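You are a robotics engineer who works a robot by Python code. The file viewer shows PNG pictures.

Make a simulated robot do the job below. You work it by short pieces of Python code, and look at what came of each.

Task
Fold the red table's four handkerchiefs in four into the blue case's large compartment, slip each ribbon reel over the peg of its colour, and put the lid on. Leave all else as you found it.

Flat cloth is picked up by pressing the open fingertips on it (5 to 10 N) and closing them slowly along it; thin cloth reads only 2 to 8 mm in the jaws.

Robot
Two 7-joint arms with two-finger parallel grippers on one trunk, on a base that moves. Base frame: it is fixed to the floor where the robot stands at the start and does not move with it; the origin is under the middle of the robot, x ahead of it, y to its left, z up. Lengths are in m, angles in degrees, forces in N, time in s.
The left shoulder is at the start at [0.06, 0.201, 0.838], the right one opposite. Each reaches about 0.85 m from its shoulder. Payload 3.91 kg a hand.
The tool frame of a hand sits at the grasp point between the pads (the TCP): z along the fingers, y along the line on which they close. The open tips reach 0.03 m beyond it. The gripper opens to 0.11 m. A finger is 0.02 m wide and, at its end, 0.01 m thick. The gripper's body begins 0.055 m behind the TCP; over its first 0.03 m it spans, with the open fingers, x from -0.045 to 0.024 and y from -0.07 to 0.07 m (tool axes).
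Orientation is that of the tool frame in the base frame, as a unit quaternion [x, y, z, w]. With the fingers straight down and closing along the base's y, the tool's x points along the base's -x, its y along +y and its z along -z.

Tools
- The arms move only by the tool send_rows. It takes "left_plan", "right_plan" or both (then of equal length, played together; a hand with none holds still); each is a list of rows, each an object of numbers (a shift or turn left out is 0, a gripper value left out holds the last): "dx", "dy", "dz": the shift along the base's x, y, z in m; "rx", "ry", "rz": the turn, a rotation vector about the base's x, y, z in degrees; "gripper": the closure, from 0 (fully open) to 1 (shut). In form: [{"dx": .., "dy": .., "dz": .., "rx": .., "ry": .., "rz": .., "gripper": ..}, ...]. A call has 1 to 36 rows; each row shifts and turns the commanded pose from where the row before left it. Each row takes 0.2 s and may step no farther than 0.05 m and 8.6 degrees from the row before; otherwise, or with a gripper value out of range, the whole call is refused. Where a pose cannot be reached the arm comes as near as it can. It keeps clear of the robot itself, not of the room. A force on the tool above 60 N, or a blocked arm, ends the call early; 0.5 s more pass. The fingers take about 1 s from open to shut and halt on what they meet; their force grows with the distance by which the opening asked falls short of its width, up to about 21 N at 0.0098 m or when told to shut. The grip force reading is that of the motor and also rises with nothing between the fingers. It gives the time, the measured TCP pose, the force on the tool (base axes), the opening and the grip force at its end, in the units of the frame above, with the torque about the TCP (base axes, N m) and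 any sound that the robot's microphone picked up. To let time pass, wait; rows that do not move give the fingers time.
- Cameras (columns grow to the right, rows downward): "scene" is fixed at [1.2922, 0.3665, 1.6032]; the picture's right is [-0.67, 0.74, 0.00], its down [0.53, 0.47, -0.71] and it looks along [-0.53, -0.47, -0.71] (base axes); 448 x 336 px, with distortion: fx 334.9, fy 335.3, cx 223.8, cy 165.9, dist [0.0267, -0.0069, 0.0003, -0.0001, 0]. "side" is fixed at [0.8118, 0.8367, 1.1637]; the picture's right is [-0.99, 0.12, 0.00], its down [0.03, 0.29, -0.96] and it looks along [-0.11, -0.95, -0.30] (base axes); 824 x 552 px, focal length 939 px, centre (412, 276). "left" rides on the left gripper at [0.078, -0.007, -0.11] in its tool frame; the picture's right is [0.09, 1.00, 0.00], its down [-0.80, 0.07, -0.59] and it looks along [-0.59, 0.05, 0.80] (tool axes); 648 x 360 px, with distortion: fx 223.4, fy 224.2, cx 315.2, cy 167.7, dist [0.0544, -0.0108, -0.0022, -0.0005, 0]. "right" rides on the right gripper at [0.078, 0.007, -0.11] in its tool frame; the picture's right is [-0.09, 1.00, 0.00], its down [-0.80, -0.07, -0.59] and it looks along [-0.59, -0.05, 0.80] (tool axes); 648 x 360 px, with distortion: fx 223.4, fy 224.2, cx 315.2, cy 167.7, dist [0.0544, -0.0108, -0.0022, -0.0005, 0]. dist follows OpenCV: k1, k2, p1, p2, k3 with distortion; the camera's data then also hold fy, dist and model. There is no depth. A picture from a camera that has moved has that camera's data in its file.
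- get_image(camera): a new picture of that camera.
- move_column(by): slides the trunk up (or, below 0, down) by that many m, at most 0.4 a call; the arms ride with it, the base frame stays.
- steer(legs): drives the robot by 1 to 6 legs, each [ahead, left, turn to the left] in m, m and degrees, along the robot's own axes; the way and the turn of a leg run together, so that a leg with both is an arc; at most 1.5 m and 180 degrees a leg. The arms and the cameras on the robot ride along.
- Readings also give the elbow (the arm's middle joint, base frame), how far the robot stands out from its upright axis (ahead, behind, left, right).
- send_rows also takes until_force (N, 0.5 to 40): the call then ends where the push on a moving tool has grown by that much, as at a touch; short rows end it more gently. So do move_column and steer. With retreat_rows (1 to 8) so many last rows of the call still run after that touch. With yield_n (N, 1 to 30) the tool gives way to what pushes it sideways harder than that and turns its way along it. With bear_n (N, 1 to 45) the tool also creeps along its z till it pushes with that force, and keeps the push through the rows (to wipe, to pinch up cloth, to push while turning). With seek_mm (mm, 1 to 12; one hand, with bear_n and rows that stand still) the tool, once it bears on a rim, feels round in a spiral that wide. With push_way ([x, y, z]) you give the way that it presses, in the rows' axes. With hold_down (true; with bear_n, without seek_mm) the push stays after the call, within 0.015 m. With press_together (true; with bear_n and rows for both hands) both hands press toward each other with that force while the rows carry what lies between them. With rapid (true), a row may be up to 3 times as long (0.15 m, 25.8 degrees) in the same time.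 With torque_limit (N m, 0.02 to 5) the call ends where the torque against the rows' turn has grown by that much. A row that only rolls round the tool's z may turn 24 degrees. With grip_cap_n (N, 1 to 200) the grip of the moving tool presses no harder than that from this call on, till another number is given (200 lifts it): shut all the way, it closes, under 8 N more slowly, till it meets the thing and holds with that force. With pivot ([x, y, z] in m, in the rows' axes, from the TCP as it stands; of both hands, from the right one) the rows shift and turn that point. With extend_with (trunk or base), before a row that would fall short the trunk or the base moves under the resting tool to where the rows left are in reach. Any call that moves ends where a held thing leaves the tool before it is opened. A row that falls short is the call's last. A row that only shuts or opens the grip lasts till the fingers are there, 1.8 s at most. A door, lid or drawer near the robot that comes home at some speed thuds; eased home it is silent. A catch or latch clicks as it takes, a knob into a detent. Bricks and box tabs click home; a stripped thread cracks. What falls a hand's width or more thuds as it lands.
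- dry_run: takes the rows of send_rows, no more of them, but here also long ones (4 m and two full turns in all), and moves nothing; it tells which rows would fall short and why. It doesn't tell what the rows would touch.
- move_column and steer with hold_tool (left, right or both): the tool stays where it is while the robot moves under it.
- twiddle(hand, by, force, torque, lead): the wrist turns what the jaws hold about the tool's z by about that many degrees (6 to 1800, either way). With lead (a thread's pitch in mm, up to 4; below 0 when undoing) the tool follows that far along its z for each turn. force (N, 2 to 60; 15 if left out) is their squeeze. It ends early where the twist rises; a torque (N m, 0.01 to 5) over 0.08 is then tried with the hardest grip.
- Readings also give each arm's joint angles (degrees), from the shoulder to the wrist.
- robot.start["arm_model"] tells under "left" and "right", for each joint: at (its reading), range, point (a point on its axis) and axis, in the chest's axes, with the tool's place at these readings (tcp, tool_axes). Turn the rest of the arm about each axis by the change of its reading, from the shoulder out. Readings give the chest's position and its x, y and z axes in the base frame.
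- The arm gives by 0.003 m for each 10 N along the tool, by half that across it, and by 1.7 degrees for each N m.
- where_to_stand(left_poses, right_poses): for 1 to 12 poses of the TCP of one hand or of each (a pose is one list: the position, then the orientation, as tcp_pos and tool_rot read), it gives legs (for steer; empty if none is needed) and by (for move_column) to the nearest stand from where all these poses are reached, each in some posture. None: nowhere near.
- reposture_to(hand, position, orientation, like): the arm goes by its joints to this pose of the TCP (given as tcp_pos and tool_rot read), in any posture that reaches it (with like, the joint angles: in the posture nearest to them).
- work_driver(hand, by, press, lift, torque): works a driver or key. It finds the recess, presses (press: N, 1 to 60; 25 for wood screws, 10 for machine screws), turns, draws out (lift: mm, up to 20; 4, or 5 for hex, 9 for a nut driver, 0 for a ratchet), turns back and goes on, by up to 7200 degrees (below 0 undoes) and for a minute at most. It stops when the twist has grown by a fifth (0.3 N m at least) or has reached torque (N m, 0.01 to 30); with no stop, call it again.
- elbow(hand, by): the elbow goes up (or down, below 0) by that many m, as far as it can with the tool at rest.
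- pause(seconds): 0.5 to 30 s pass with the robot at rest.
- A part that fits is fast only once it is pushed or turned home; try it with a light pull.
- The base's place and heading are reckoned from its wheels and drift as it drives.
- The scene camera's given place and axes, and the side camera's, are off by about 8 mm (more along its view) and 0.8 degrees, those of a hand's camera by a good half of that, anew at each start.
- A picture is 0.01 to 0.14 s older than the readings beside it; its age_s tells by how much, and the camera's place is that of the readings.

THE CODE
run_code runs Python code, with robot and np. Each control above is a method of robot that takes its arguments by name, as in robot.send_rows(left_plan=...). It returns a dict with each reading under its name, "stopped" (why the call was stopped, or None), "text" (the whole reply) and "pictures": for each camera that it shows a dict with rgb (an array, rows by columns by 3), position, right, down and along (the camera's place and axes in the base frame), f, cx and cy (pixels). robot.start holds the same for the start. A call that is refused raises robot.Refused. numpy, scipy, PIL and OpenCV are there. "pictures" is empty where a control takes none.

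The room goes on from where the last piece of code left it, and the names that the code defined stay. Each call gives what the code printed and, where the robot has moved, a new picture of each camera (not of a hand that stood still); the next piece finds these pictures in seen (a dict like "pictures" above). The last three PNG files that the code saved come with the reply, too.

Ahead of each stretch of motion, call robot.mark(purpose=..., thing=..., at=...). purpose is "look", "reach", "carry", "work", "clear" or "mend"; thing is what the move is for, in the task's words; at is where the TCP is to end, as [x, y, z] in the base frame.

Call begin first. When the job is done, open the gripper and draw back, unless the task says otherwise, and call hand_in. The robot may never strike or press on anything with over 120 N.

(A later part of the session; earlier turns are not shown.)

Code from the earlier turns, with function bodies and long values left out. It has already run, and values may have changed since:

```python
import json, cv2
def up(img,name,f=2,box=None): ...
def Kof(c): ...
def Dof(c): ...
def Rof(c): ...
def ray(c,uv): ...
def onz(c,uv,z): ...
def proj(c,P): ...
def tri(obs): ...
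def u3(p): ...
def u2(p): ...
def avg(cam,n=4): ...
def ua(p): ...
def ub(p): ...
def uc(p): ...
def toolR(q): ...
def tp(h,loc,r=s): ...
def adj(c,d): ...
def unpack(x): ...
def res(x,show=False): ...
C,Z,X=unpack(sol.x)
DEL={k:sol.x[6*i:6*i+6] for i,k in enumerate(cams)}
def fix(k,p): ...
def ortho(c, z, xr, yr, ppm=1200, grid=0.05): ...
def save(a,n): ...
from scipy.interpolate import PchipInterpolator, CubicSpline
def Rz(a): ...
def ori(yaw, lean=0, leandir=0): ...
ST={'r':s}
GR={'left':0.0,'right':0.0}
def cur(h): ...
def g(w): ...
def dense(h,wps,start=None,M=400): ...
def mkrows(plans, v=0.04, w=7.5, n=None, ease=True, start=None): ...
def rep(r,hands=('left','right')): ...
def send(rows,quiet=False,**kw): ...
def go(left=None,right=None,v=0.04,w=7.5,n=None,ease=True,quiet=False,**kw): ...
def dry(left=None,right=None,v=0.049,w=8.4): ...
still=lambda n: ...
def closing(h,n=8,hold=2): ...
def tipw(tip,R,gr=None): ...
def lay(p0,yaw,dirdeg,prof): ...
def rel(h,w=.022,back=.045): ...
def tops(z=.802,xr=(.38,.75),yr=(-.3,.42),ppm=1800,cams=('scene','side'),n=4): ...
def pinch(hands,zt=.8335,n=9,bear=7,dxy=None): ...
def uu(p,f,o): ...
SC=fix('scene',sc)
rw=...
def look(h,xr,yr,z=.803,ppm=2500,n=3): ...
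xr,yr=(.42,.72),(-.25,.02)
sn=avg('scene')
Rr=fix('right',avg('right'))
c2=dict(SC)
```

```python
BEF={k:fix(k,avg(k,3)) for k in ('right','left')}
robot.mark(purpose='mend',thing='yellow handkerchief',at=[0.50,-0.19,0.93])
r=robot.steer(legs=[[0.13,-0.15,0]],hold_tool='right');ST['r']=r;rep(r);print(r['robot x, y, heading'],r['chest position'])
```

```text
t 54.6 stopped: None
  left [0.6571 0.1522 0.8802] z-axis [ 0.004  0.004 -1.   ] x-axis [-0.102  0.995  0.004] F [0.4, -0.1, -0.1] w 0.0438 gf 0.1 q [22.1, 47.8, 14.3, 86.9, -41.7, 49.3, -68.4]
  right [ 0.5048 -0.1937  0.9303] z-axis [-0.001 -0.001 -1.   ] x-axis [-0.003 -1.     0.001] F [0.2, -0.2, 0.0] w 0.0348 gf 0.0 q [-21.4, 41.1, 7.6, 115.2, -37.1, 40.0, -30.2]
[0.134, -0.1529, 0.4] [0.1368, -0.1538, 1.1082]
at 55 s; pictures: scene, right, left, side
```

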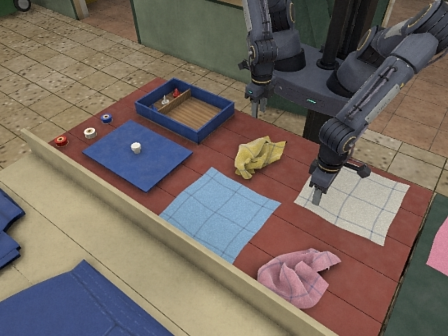

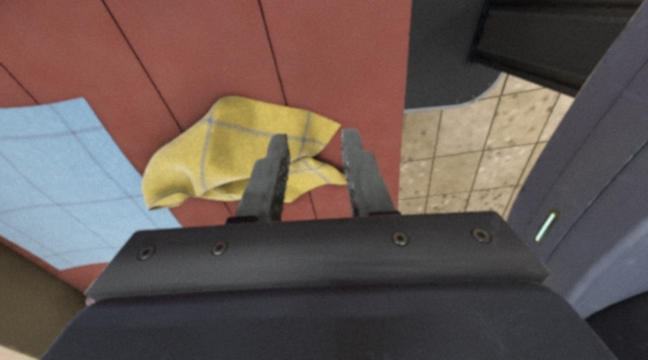

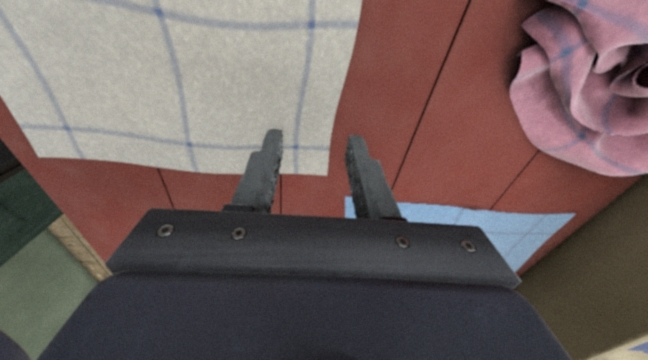

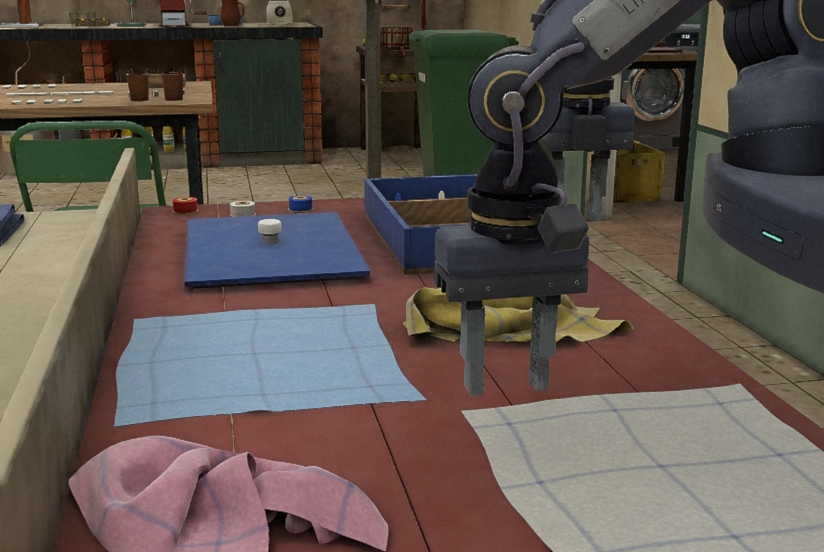

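```python
L=fix('left',avg('left',3));Rr=fix('right',avg('right',3))
obs=[(L,(328,176),'W4'),(L,(38,157),'W1'),(L,(345,197),'B2'),(L,(311,146),'Wd'),(L,(190,143),'Wa'),(L,(312,24),'We'),(L,(160,13),'Wc'),(Rr,(83,97),'B1')]
a=np.array([X[n][:2] for c,uv,n in obs]);b=np.array([onz(c,uv,.8015)[0,:2] for c,uv,n in obs])
a=np.r_[a,onz(BEF['right'],[(338,124)],.802)[:,:2]];b=np.r_[b,onz(Rr,[(341,124)],.802)[:,:2]]
print((b-a)*1000)
def fit2(a,b):
    ma,mb=a.mean(0),b.mean(0);H=(a-ma).T@(b-mb);th=np.arctan2(H[0,1]-H[1,0],H[0,0]+H[1,1])
    Rm=Rz(np.degrees(th));t=np.r_[mb-Rm[:2,:2]@ma,0];print('deg',np.degrees(th),'t',t,'res',np.round((b-(a@Rm[:2,:2].T+t[:2]))*1000,1).tolist());return Rm,t
W2R=list(fit2(a,b))
def w2r(p): return np.array(p)@W2R[0].T+W2R[1]
def r2w(p): return (np.array(p)-W2R[1])@W2R[0]
def fix(k,p):
    c=adj(p,DEL[k])
    if k in('scene','side'):
        c['position']=w2r(c['position'])
        for q in('right','down','along'): c[q]=W2R[0]@c[q]
    return c
xr,yr=(.42,.72),(-.25,.02)
save(np.concatenate([look(k,xr,yr,ppm=2000) for k in ('right','scene')],1),'a.png')
```

```text
[[ 6.4847 -4.8552]
 [ 1.4631 -4.7871]
 [ 4.6871 -5.4841]
 [18.811  -1.3408]
 [ 4.8137 -1.8447]
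 [ 4.9039 -3.4219]
 [ 3.9907 -4.2217]
 [ 5.8577 -9.0073]
 [ 1.6969 -2.5751]]
deg -0.4499909216530323 t [0.0054 0.0005 0.    ] res [[0.4, -0.0], [-4.5, -2.1], [-1.2, -0.4], [12.4, 3.2], [-1.4, 1.9], [-2.2, 1.1], [-3.0, -0.5], [2.0, -3.8], [-2.5, 0.6]]
at 55 s; pictures: a.png
```

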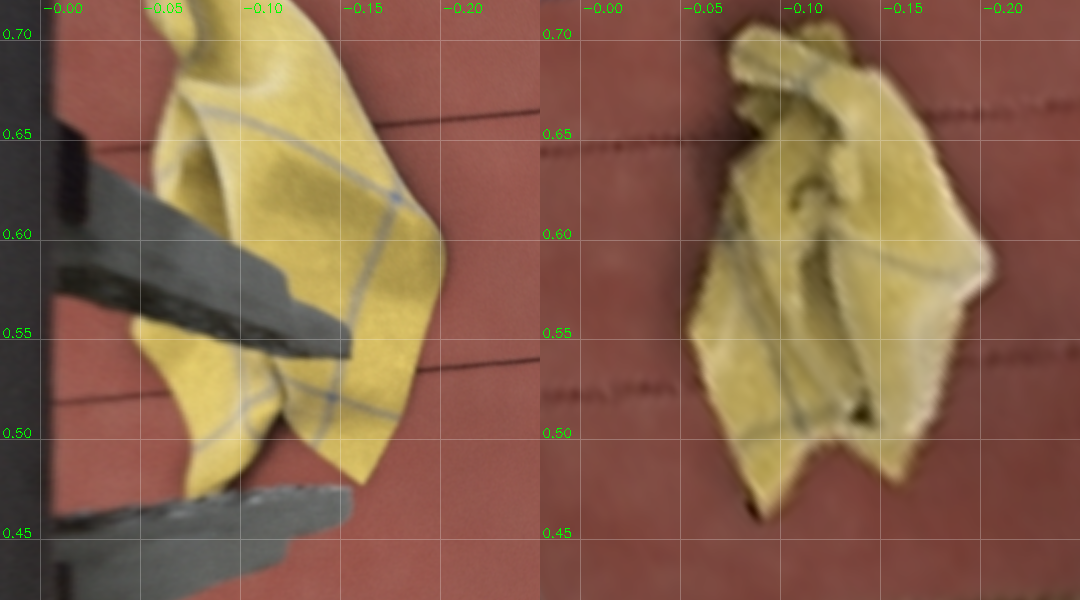

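```python
k=[0,1,2,4,5,6,7,8];W2R=list(fit2(a[k],b[k]))
robot.mark(purpose='mend',thing='yellow handkerchief',at=[0.501,-0.155,0.833])
lw=[((.57,.07,.915),ori(-90),g(.04)),((.50,.0,.90),ori(-90),g(.04))]
rw=[((.502,-.162,.875),ori(62),g(.04)),((.501,-.155,.843),ori(58),g(.04))]
dry(left=lw,right=rw)
r=go(left=lw,right=rw,v=.03)
```

```text
deg -0.29010782159690496 t [ 0.004  -0.0015  0.    ] res [[2.0, 0.1], [-2.9, -1.2], [0.4, -0.4], [0.3, 2.4], [-0.2, 1.4], [-1.0, 0.0], [2.9, -3.8], [-1.5, 1.4]]
every row is in reach
t 56.9 stopped: None
  left [ 0.4995 -0.0003  0.9002] z-axis [ 0.  0. -1.] x-axis [0. 1. 0.] F [0.6, -0.2, 0.0] w 0.0399 gf 0.0 q [0.8, 36.4, 10.9, 123.8, -51.4, 34.6, -35.3]
  right [ 0.5009 -0.1553  0.843 ] z-axis [ 0.001 -0.002 -1.   ] x-axis [-0.528 -0.849  0.001] F [0.1, -0.1, 0.2] w 0.0408 gf 0.1 q [-32.9, 57.7, -4.9, 111.0, -32.7, 25.1, 3.2]
   ["left joints allow a turn about the tool's z of: [150.0, -310.0]", "right joints allow a turn about the tool's z of: [250.0, -200.0]"]
at 57 s; pictures: scene, right, left, side
```

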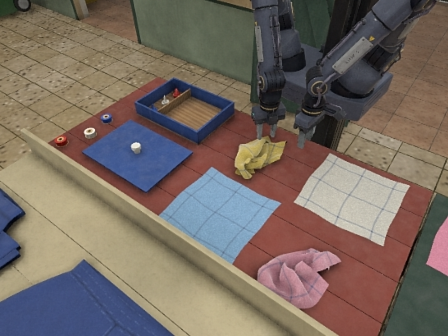

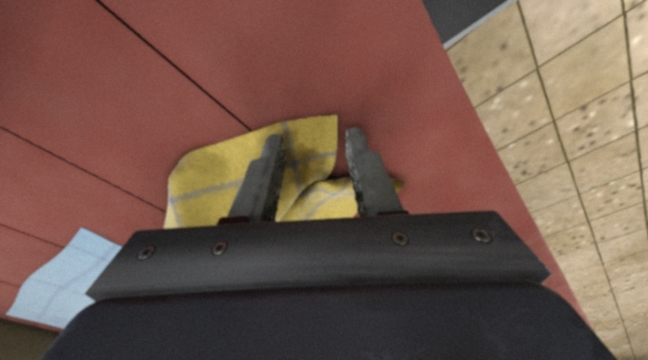

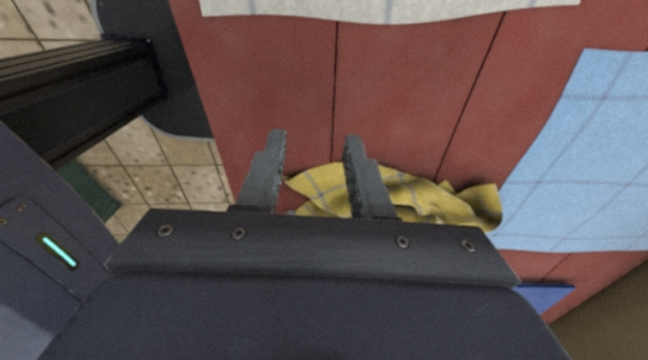

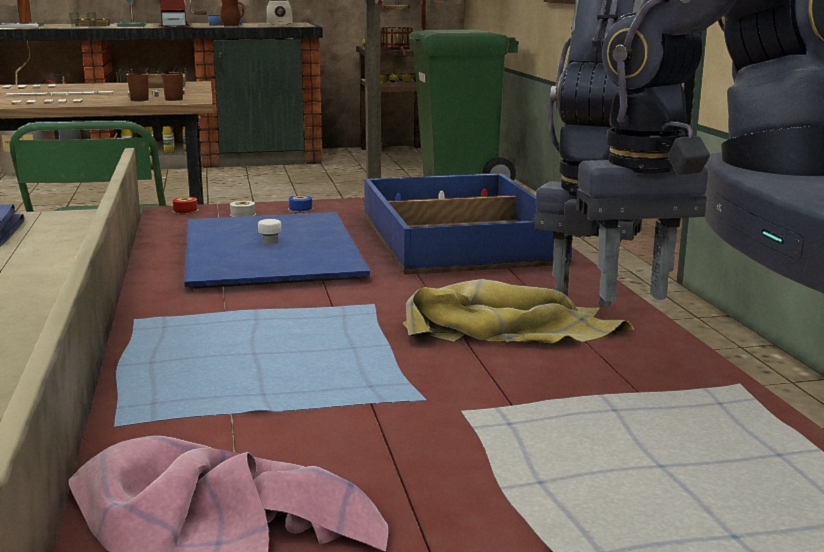

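```python
def foot(im,xr,yr,ppm,p,Rm,w,col=(255,0,255)):
    t=np.array(p)+0.03*Rm[:,2]
    for sg in(1,-1):
        q=[t+Rm[:,0]*a+Rm[:,1]*sg*b for a,b in((-.01,w/2),(.01,w/2),(.01,w/2+.01),(-.01,w/2+.01))]
        pts=np.array([[(yr[1]-v[1])*ppm,(xr[1]-v[0])*ppm] for v in q]).round().astype(np.int32)
        cv2.polylines(im,[pts],True,col,1)
    return im
def near(h,half=.07,ppm=4000,z=.803,cams=None,c=None):
    p,Rm=cur(h);c=p if c is None else c;xr=(c[0]-half,c[0]+half);yr=(c[1]-half,c[1]+half)
    ims=[]
    for k in (cams or [h]):
        im=ortho(fix(k,avg(k,3)),z,xr,yr,ppm,grid=.02)
        ims.append(foot(np.ascontiguousarray(im),xr,yr,ppm,p,Rm,ST['r'][h+'_gripper_width']))
    return np.concatenate(ims,1)
save(near('right',cams=['right','scene']),'a.png')
```

```text
at 57 s; pictures: a.png
```

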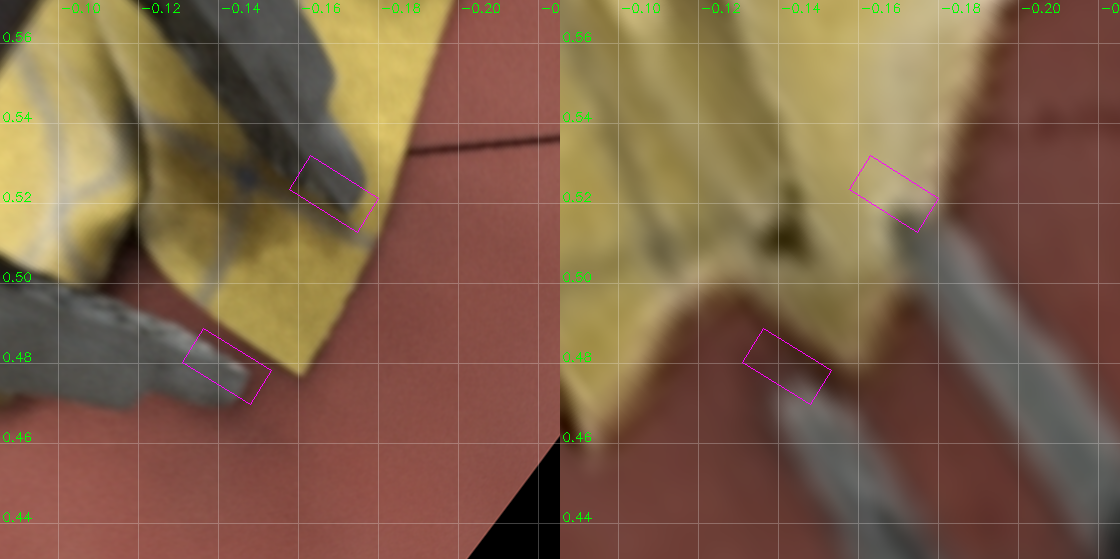

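```python
robot.mark(purpose='mend',thing='yellow handkerchief',at=[0.501,-0.155,0.832])
r=pinch(['right'],zt=.832,n=8)
up(seen['right']['rgb'] if False else avg('right',2)['rgb'],'a.png',4,(220,60,420,230))
```

```text
t 65.0 stopped: None
  right [ 0.5021 -0.1548  0.8315] z-axis [-0.001  0.002 -1.   ] x-axis [-0.531 -0.847 -0.001] F [-1.3, -0.6, 7.5] w 0.0069 gf 3.2 q [-32.7, 59.7, -5.4, 110.2, -33.0, 23.7, 3.4]
   ["right joints allow a turn about the tool's z of: [250.0, -200.0]"]
at 65 s; pictures: scene, right, side, a.png
```

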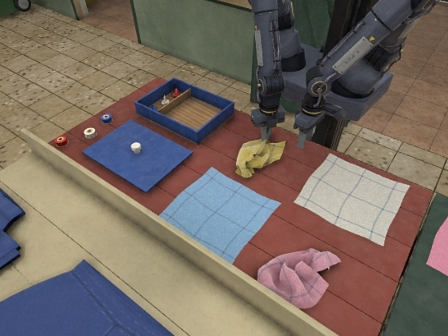

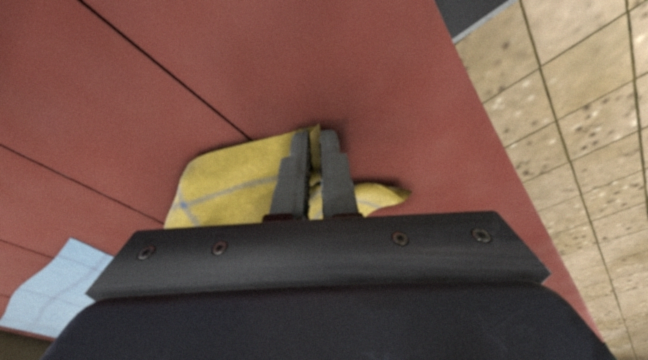

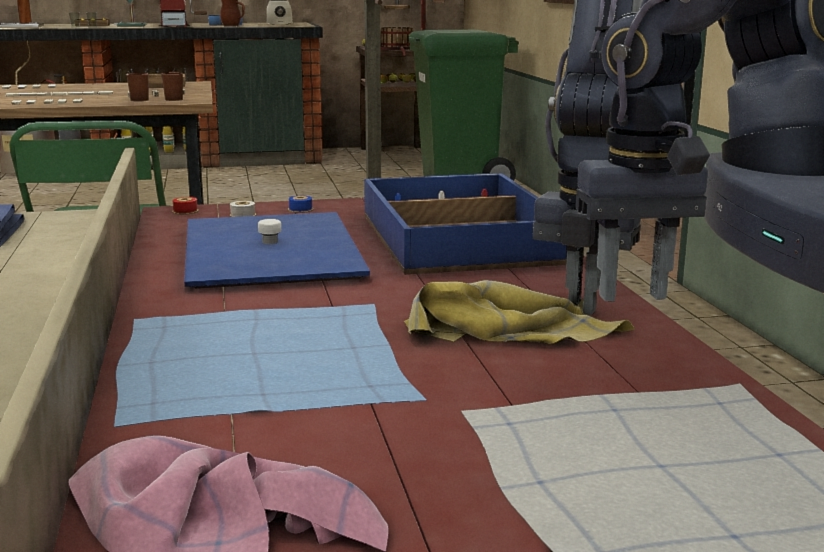

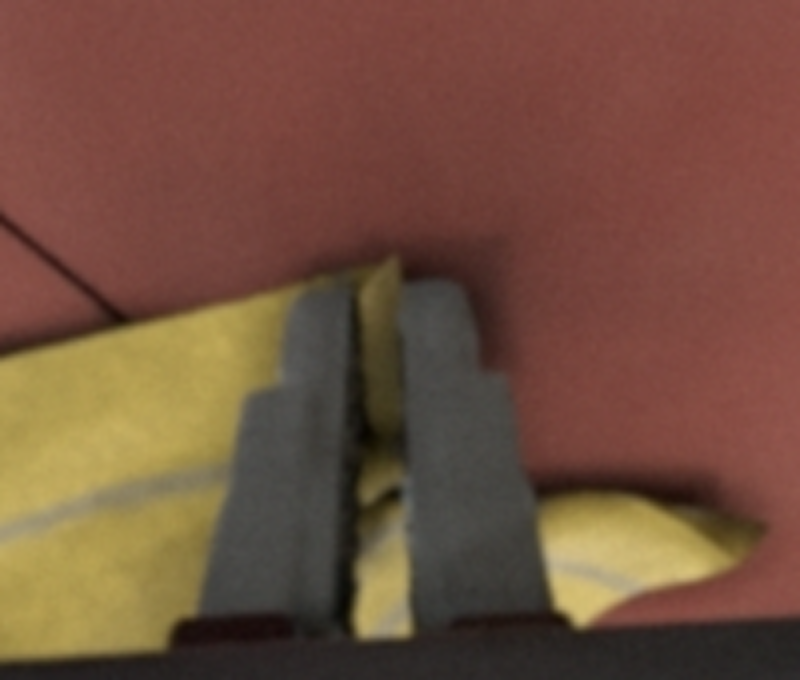

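```python
print(r['text'])
r=send({'right':[dict(gripper=1.0)]})
```

```text
time_s: 65.0
left_tcp_pos: [0.4998, 0.0, 0.9004]
left_tool_rot: [0.707, 0.707, 0.0, 0.0]
left_contact_force: [0.4, -0.3, -0.3]
left_moment: [0.05, 0.05, 0.01]
left_gripper_width: 0.0399
left_grasp_force: 0.2
left_joint angles: [0.9, 36.4, 11.0, 123.6, -51.3, 34.7, -35.6]
left_elbow: [0.395, 0.144, 1.363]
right_tcp_pos: [0.5021, -0.1548, 0.8315]
right_tool_rot: [-0.484, 0.875, 0.001, 0.0]
right_contact_force: [-1.3, -0.6, 7.5]
right_moment: [-0.02, 0.01, -0.01]
right_gripper_width: 0.0069
right_grasp_force: 3.2
right_joint angles: [-32.7, 59.7, -5.4, 110.2, -33.0, 23.7, 3.4]
right_elbow: [0.44, -0.266, 1.323]
right joints allow a turn about the tool's z of: [250.0, -200.0]
trunk travel left (down, up): [-0.552, 0.038]
robot x, y, heading: [0.134, -0.1529, 0.4]
stands out: [0.43, 0.29, 0.37, 0.3]
chest position: [0.1362, -0.1539, 1.1082]
chest axes: [[1.0, 0.0016, -0.0015], [-0.0016, 1.0, -0.0006], [0.0015, 0.0006, 1.0]]
t 65.3 stopped: None
  right [ 0.5021 -0.1548  0.8315] z-axis [-0.001  0.002 -1.   ] x-axis [-0.531 -0.847 -0.001] F [-1.1, -0.5, 7.4] w 0.0069 gf 2.7 q [-32.7, 59.7, -5.4, 110.2, -33.0, 23.7, 3.4]
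   ["right joints allow a turn about the tool's z of: [250.0, -200.0]"]
at 65 s; pictures: scene, side
```

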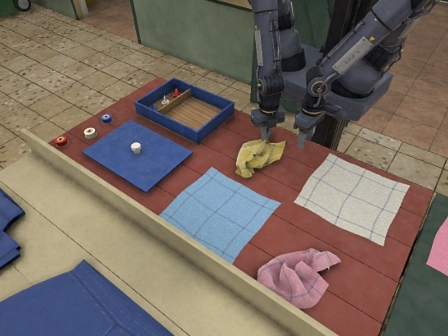

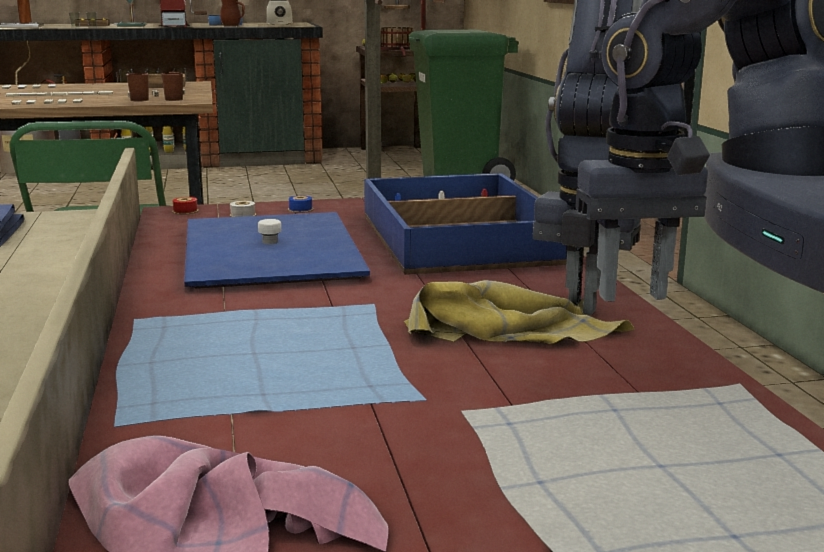

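```python
r=send({'right':[dict(gripper=0.93),dict(gripper=1.0)]},bear_n=6)
```

```text
t 66.6 stopped: None
  right [ 0.5022 -0.1546  0.8315] z-axis [ 0.002  0.001 -1.   ] x-axis [-0.531 -0.847 -0.002] F [0.1, 0.3, 4.3] w 0.0021 gf 20.6 q [-32.9, 59.6, -5.6, 110.3, -33.0, 23.5, 3.6]
   ["right joints allow a turn about the tool's z of: [250.0, -200.0]"]
at 67 s; pictures: scene, right, side
```

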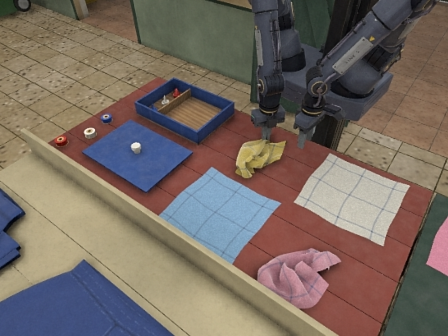

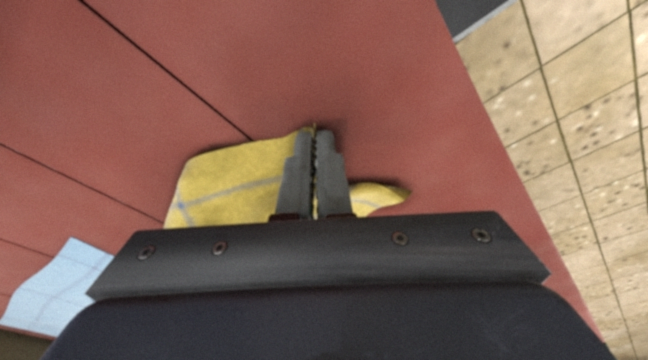

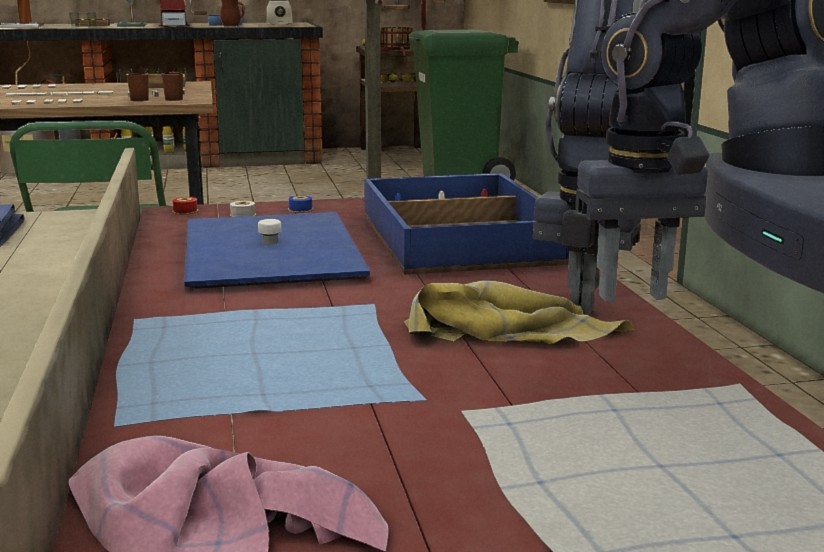

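```python
robot.mark(purpose='mend',thing='yellow handkerchief',at=[0.495,-0.225,0.86])
r=go(right=[((.501,-.165,.85),ori(63)),((.495,-.225,.86),ori(85))],left=[((.497,-.015,.895),),((.485,-.06,.875),)],v=.015)
xr,yr=(.42,.62),(-.25,.0)
save(np.concatenate([look(k,xr,yr,ppm=2400) for k in ('left','scene','side')],1),'a.png')
```

```text
t 68.5 stopped: None
  left [ 0.4854 -0.0606  0.875 ] z-axis [ 0.  0. -1.] x-axis [0.003 1.    0.   ] F [0.3, 0.3, 0.2] w 0.0399 gf 0.1 q [-10.8, 44.7, 8.0, 123.2, -55.6, 30.6, -20.5]
  right [ 0.4943 -0.2263  0.8582] z-axis [-0.004 -0.001 -1.   ] x-axis [-0.086 -0.996  0.002] F [0.0, 0.0, -0.2] w 0.0021 gf 21.0 q [-21.2, 49.3, -1.9, 119.5, -45.0, 25.0, -21.8]
   ["left joints allow a turn about the tool's z of: [160.0, -300.0]", "right joints allow a turn about the tool's z of: [290.0, -170.0]"]
at 68 s; pictures: scene, right, left, side, a.png
```

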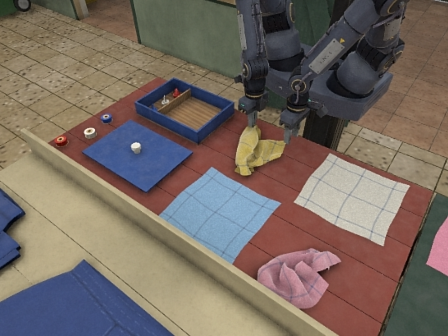

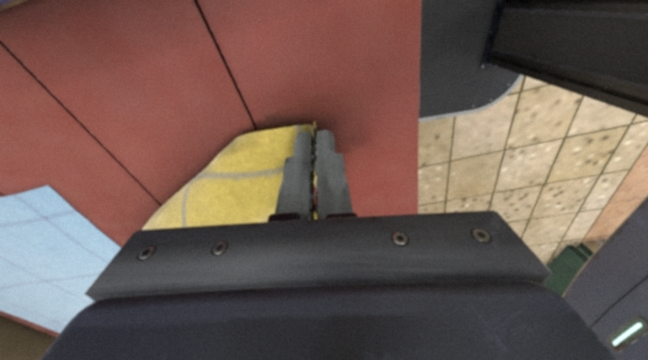

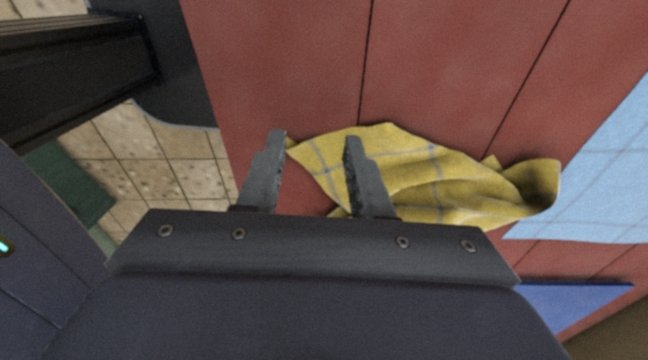

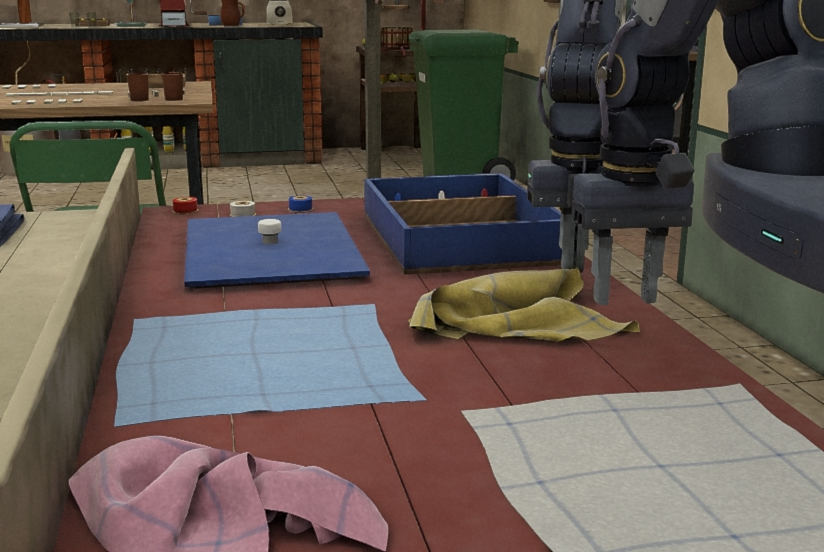

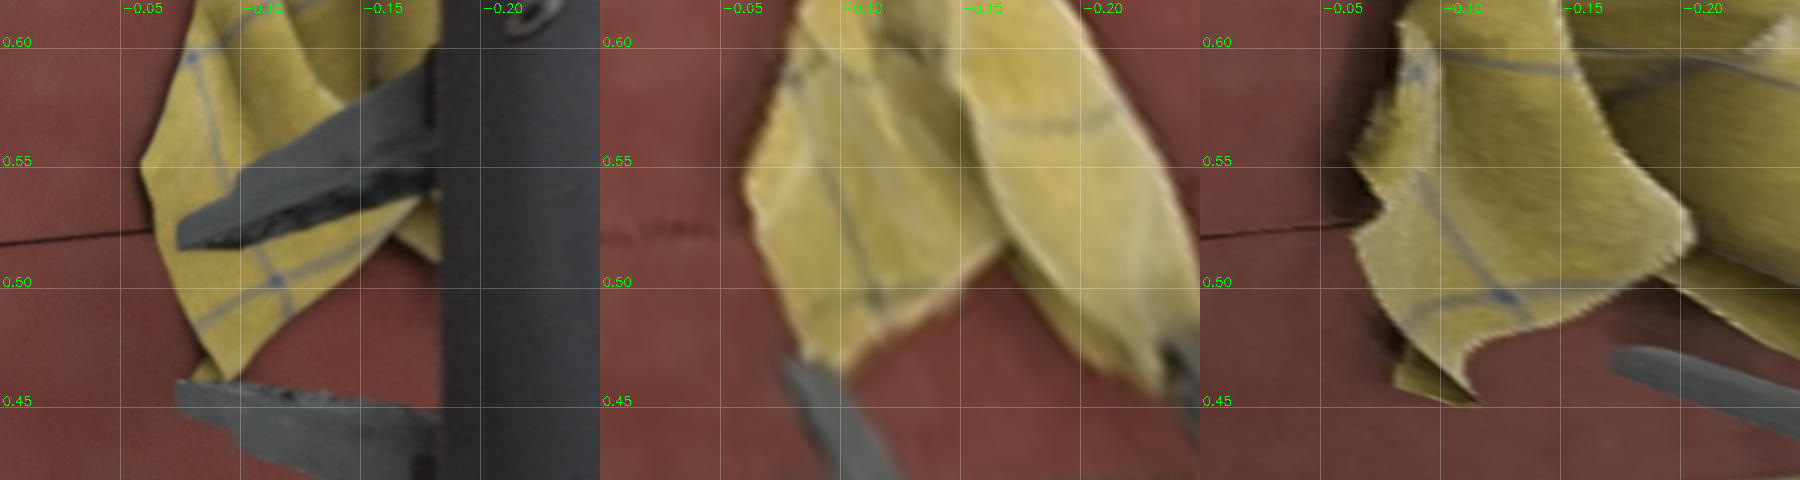

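```python
def pinch(hands,zt=.8325,step=.007,bear=7,dxy=None,last=.014):
    rows={}
    n=max(1,int(round((0.11*(1-GR[hands[0]])-last)/step)))
    for h in hands:
        p,_=cur(h);d=(0,0) if not dxy or h not in dxy else dxy[h]
        rows[h]=[dict(dx=float(d[0]),dy=float(d[1]),dz=float(min(0,zt+.003-p[2])))]+still(3)+[dict(gripper=float(x)) for x in np.linspace(GR[h],g(last),n+1)[1:]]+[dict(gripper=1.0),dict(gripper=1.0)]
    return send(rows,bear_n=bear)
lw=[((.478,-.096,.858),ori(-71)),((.4765,-.101,.843),ori(-68))]
dry(left=lw)
robot.mark(purpose='mend',thing='yellow handkerchief',at=[0.4765,-0.101,0.832])
r=go(left=lw,v=.02)
save(near('left',cams=['left','scene']),'a.png')
```

```text
every row is in reach
t 70.1 stopped: None
  left [ 0.4766 -0.1009  0.8431] z-axis [-0.006  0.002 -1.   ] x-axis [-0.375  0.927  0.004] F [0.4, 0.1, 0.4] w 0.0399 gf 0.1 q [-22.2, 52.9, 0.9, 120.4, -53.2, 24.1, 6.9]
   ["left joints allow a turn about the tool's z of: [190.0, -270.0]"]
at 70 s; pictures: scene, left, side, a.png
```

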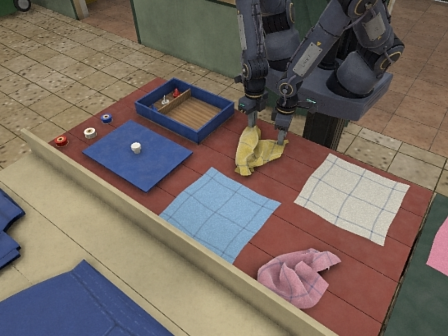

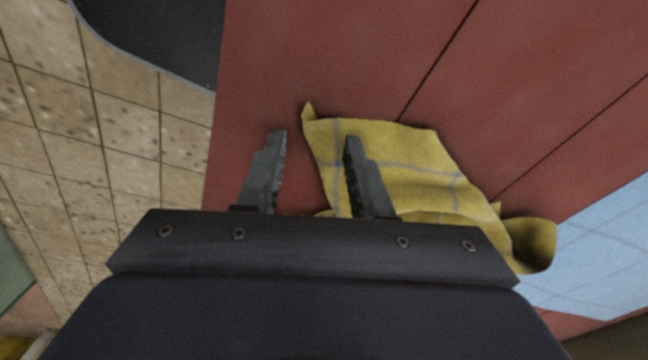

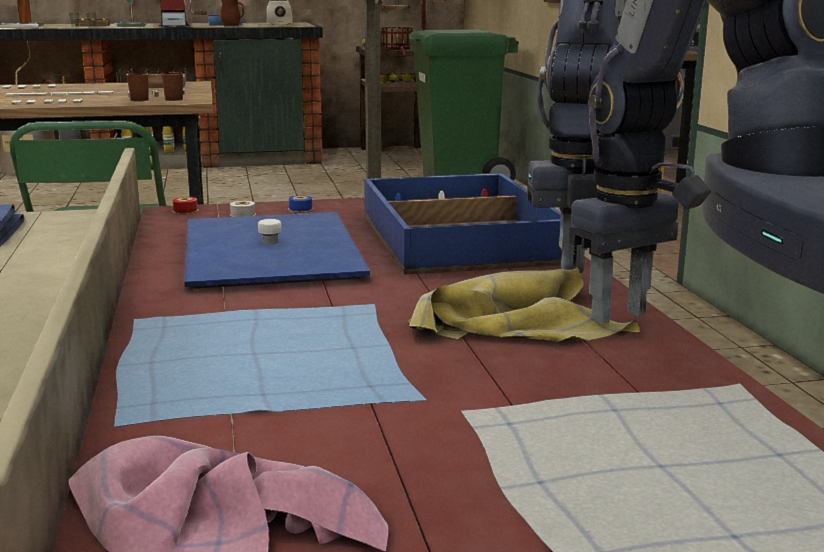

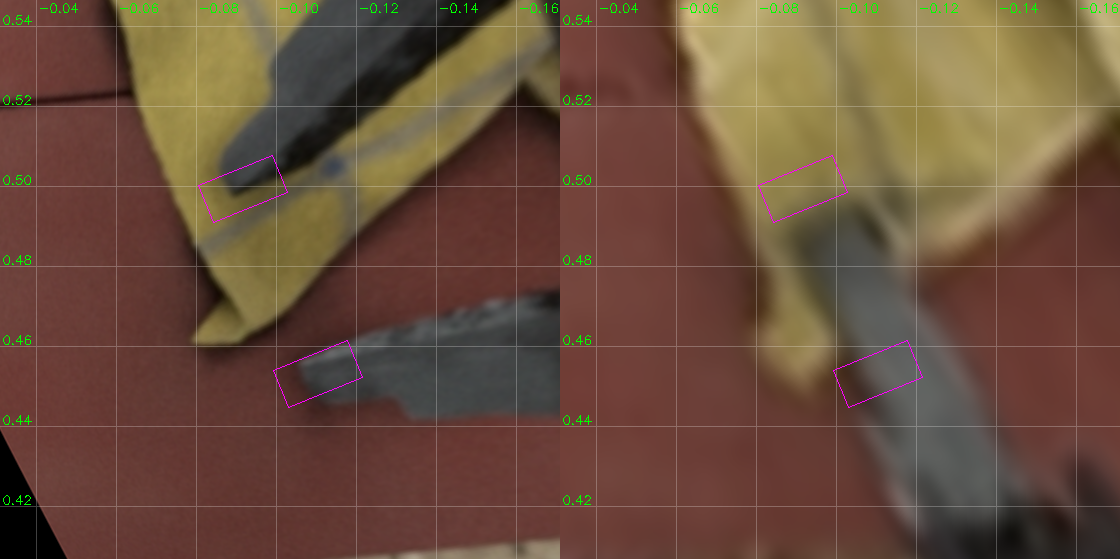

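```python
robot.mark(purpose='mend',thing='yellow handkerchief',at=[0.481,-0.099,0.832])
r=pinch(['left'],zt=.832,dxy={'left':(.005,.001)})
up(avg('left',2)['rgb'],'a.png',4,(220,60,420,230))
```

```text
t 74.3 stopped: None
  left [ 0.4818 -0.1001  0.8313] z-axis [-0.001  0.003 -1.   ] x-axis [-0.377  0.926  0.003] F [0.2, -0.1, 4.7] w 0.0024 gf 21.3 q [-22.6, 55.1, -0.8, 119.2, -54.4, 22.5, 7.7]
   ["left joints allow a turn about the tool's z of: [190.0, -270.0]"]
at 74 s; pictures: scene, left, side, a.png
```

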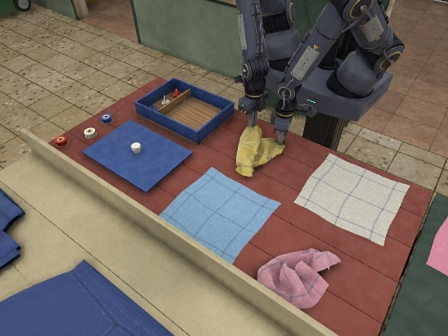

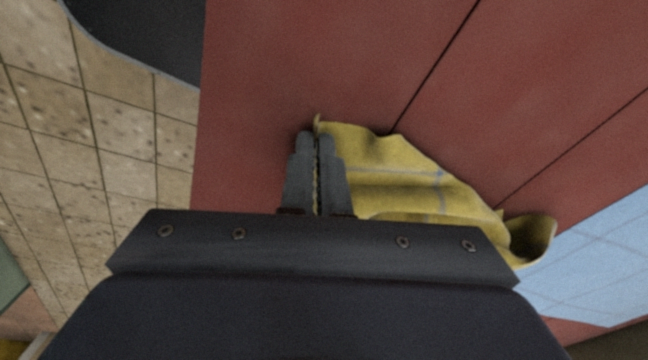

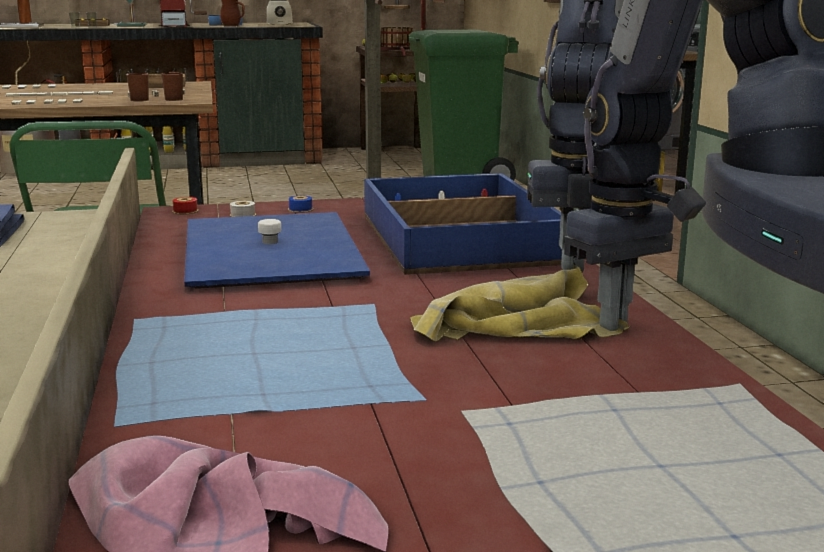

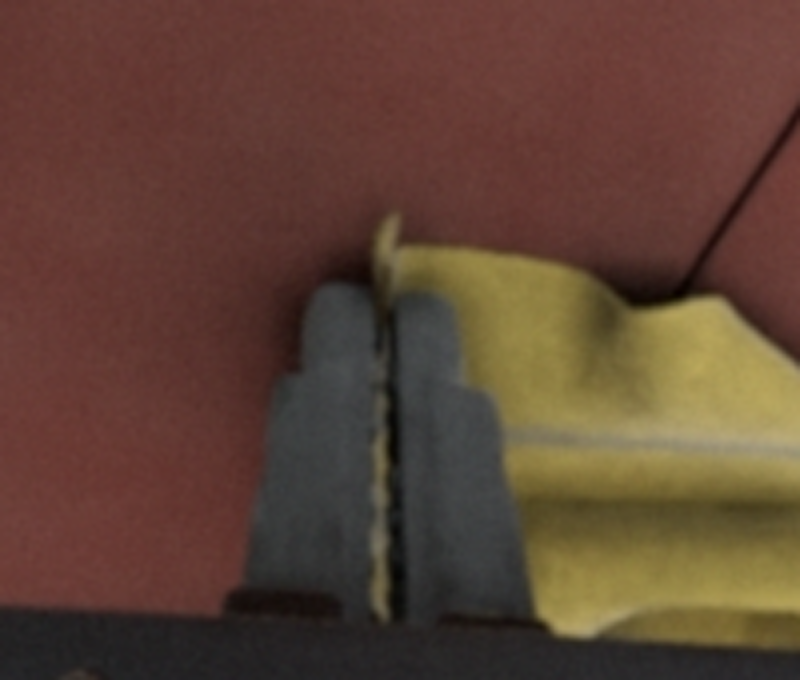

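```python
def pair(c,ang,sep,z,lean=0,leandir=0,tip=False):
    # ang: 0 = left hand at +y of the right; cameras outward
    u=np.array([-np.sin(np.radians(ang)),np.cos(np.radians(ang))])
    out=[]
    for sg,yw in((1,-90),(-1,90)):
        Rm=ori(yw+ang,lean,leandir);p=np.array([*(np.array(c)+sg*u*sep/2),z])
        out.append((p-0.03*Rm[:,2] if tip else p,Rm))
    return out
def pairs(lst):
    o=[pair(*a) if not isinstance(a,dict) else pair(**a) for a in lst]; return dict(left=[x[0] for x in o],right=[x[1] for x in o])
pl=pairs([((.50,-.163),6,.16,.89),((.535,-.17),15,.215,.98),((.565,-.195),50,.226,1.07),((.57,-.22),90,.226,1.10)])
dry(**pl)
robot.mark(purpose='mend',thing='yellow handkerchief',at=[0.457,-0.22,1.10])
```

```text
every row is in reach
at 74 s; pictures: scene, side
```

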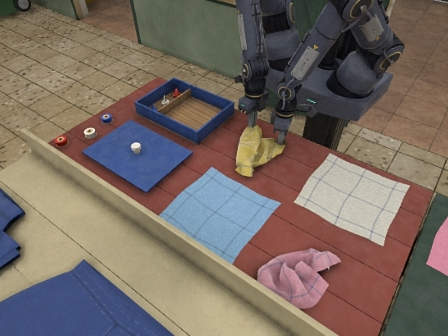

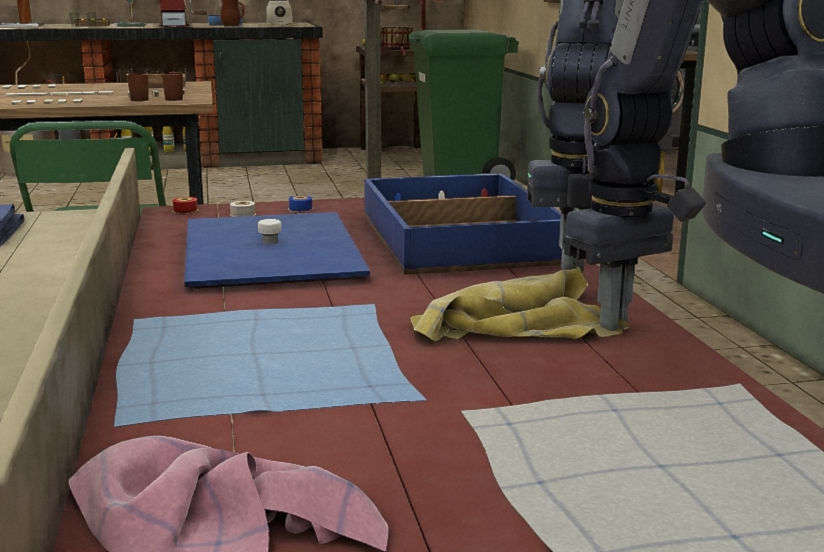

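```python
def pairstate():
    (pl_,Rl),(pr_,Rr_)=cur('left'),cur('right');d=pl_-pr_
    return ((pl_+pr_)[:2]/2,float(np.degrees(np.arctan2(-d[0],d[1]))),float(np.linalg.norm(d[:2])),float((pl_[2]+pr_[2])/2))
def ppath(keys,leandir=0,tip=False,sub=5,first=None):
    # keys: (cx,cy,ang,sep,z,lean); smooth in these coordinates, from the first key on
    Kk=np.array(keys,float)
    d=np.sqrt((np.diff(Kk[:,[0,1,4]],axis=0)**2).sum(1)+(np.diff(Kk[:,2])*.002)**2+(np.diff(Kk[:,3])/2)**2)+1e-4
    T=np.r_[0,np.cumsum(d)];f=PchipInterpolator(T,Kk)
    ts=np.concatenate([[0]]+[np.linspace(T[i],T[i+1],sub+1)[1:] for i in range(len(T)-1)])
    o=[pair(k[:2],k[2],k[3],k[4],k[5],leandir,tip) for k in f(ts)]
    return dict(left=[x[0] for x in o],right=[x[1] for x in o])
pl=ppath([(.495,-.163,6,.16,.89,0),(.535,-.17,15,.215,.98,0),(.565,-.195,50,.226,1.07,0),(.57,-.22,90,.226,1.10,0)])
r=go(**pl,v=.025,w=6)
```

```text
t 79.1 stopped: None
  left [ 0.4572 -0.2197  1.0986] z-axis [ 0.004 -0.004 -1.   ] x-axis [-1.    -0.004 -0.004] F [4.0, 0.4, -0.2] w 0.0024 gf 20.9 q [-41.7, 30.6, 12.1, 99.5, -19.6, 67.9, 63.3]
  right [ 0.6825 -0.2217  1.1   ] z-axis [-0.006  0.008 -1.   ] x-axis [ 1.     0.008 -0.006] F [-3.4, -0.1, -0.3] w 0.0021 gf 21.1 q [-4.9, 46.2, 31.4, 67.1, -39.1, 84.6, -142.0]
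   ["left joints allow a turn about the tool's z of: [270.0, -140.0]", "right joints allow a turn about the tool's z of: [290.0, -30.0]"]
at 79 s; pictures: scene, right, left, side
```

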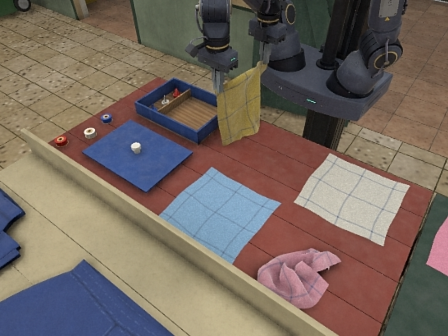

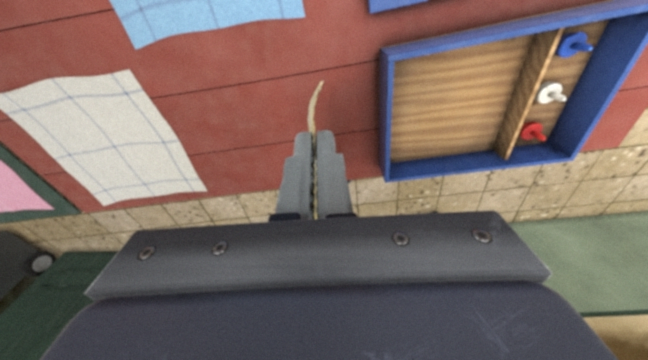

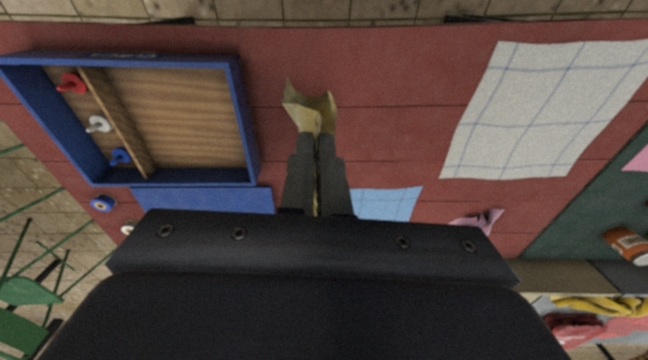

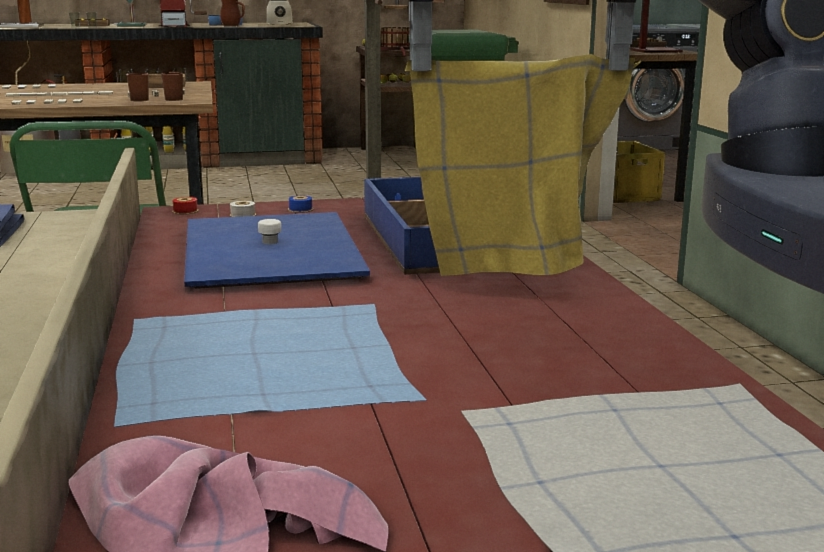

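```python
a=avg('side');b=avg('scene');c=avg('left');d=avg('right')
PEG={'left':fix('left',c),'right':fix('right',d)}
up(a['rgb'],'a.png',4,(390,0,660,300));up(b['rgb'],'b.png',10,(200,50,290,160));up(c['rgb'],'c.png',6,(250,50,380,170))
```

```text
at 80 s; pictures: a.png, b.png, c.png
```

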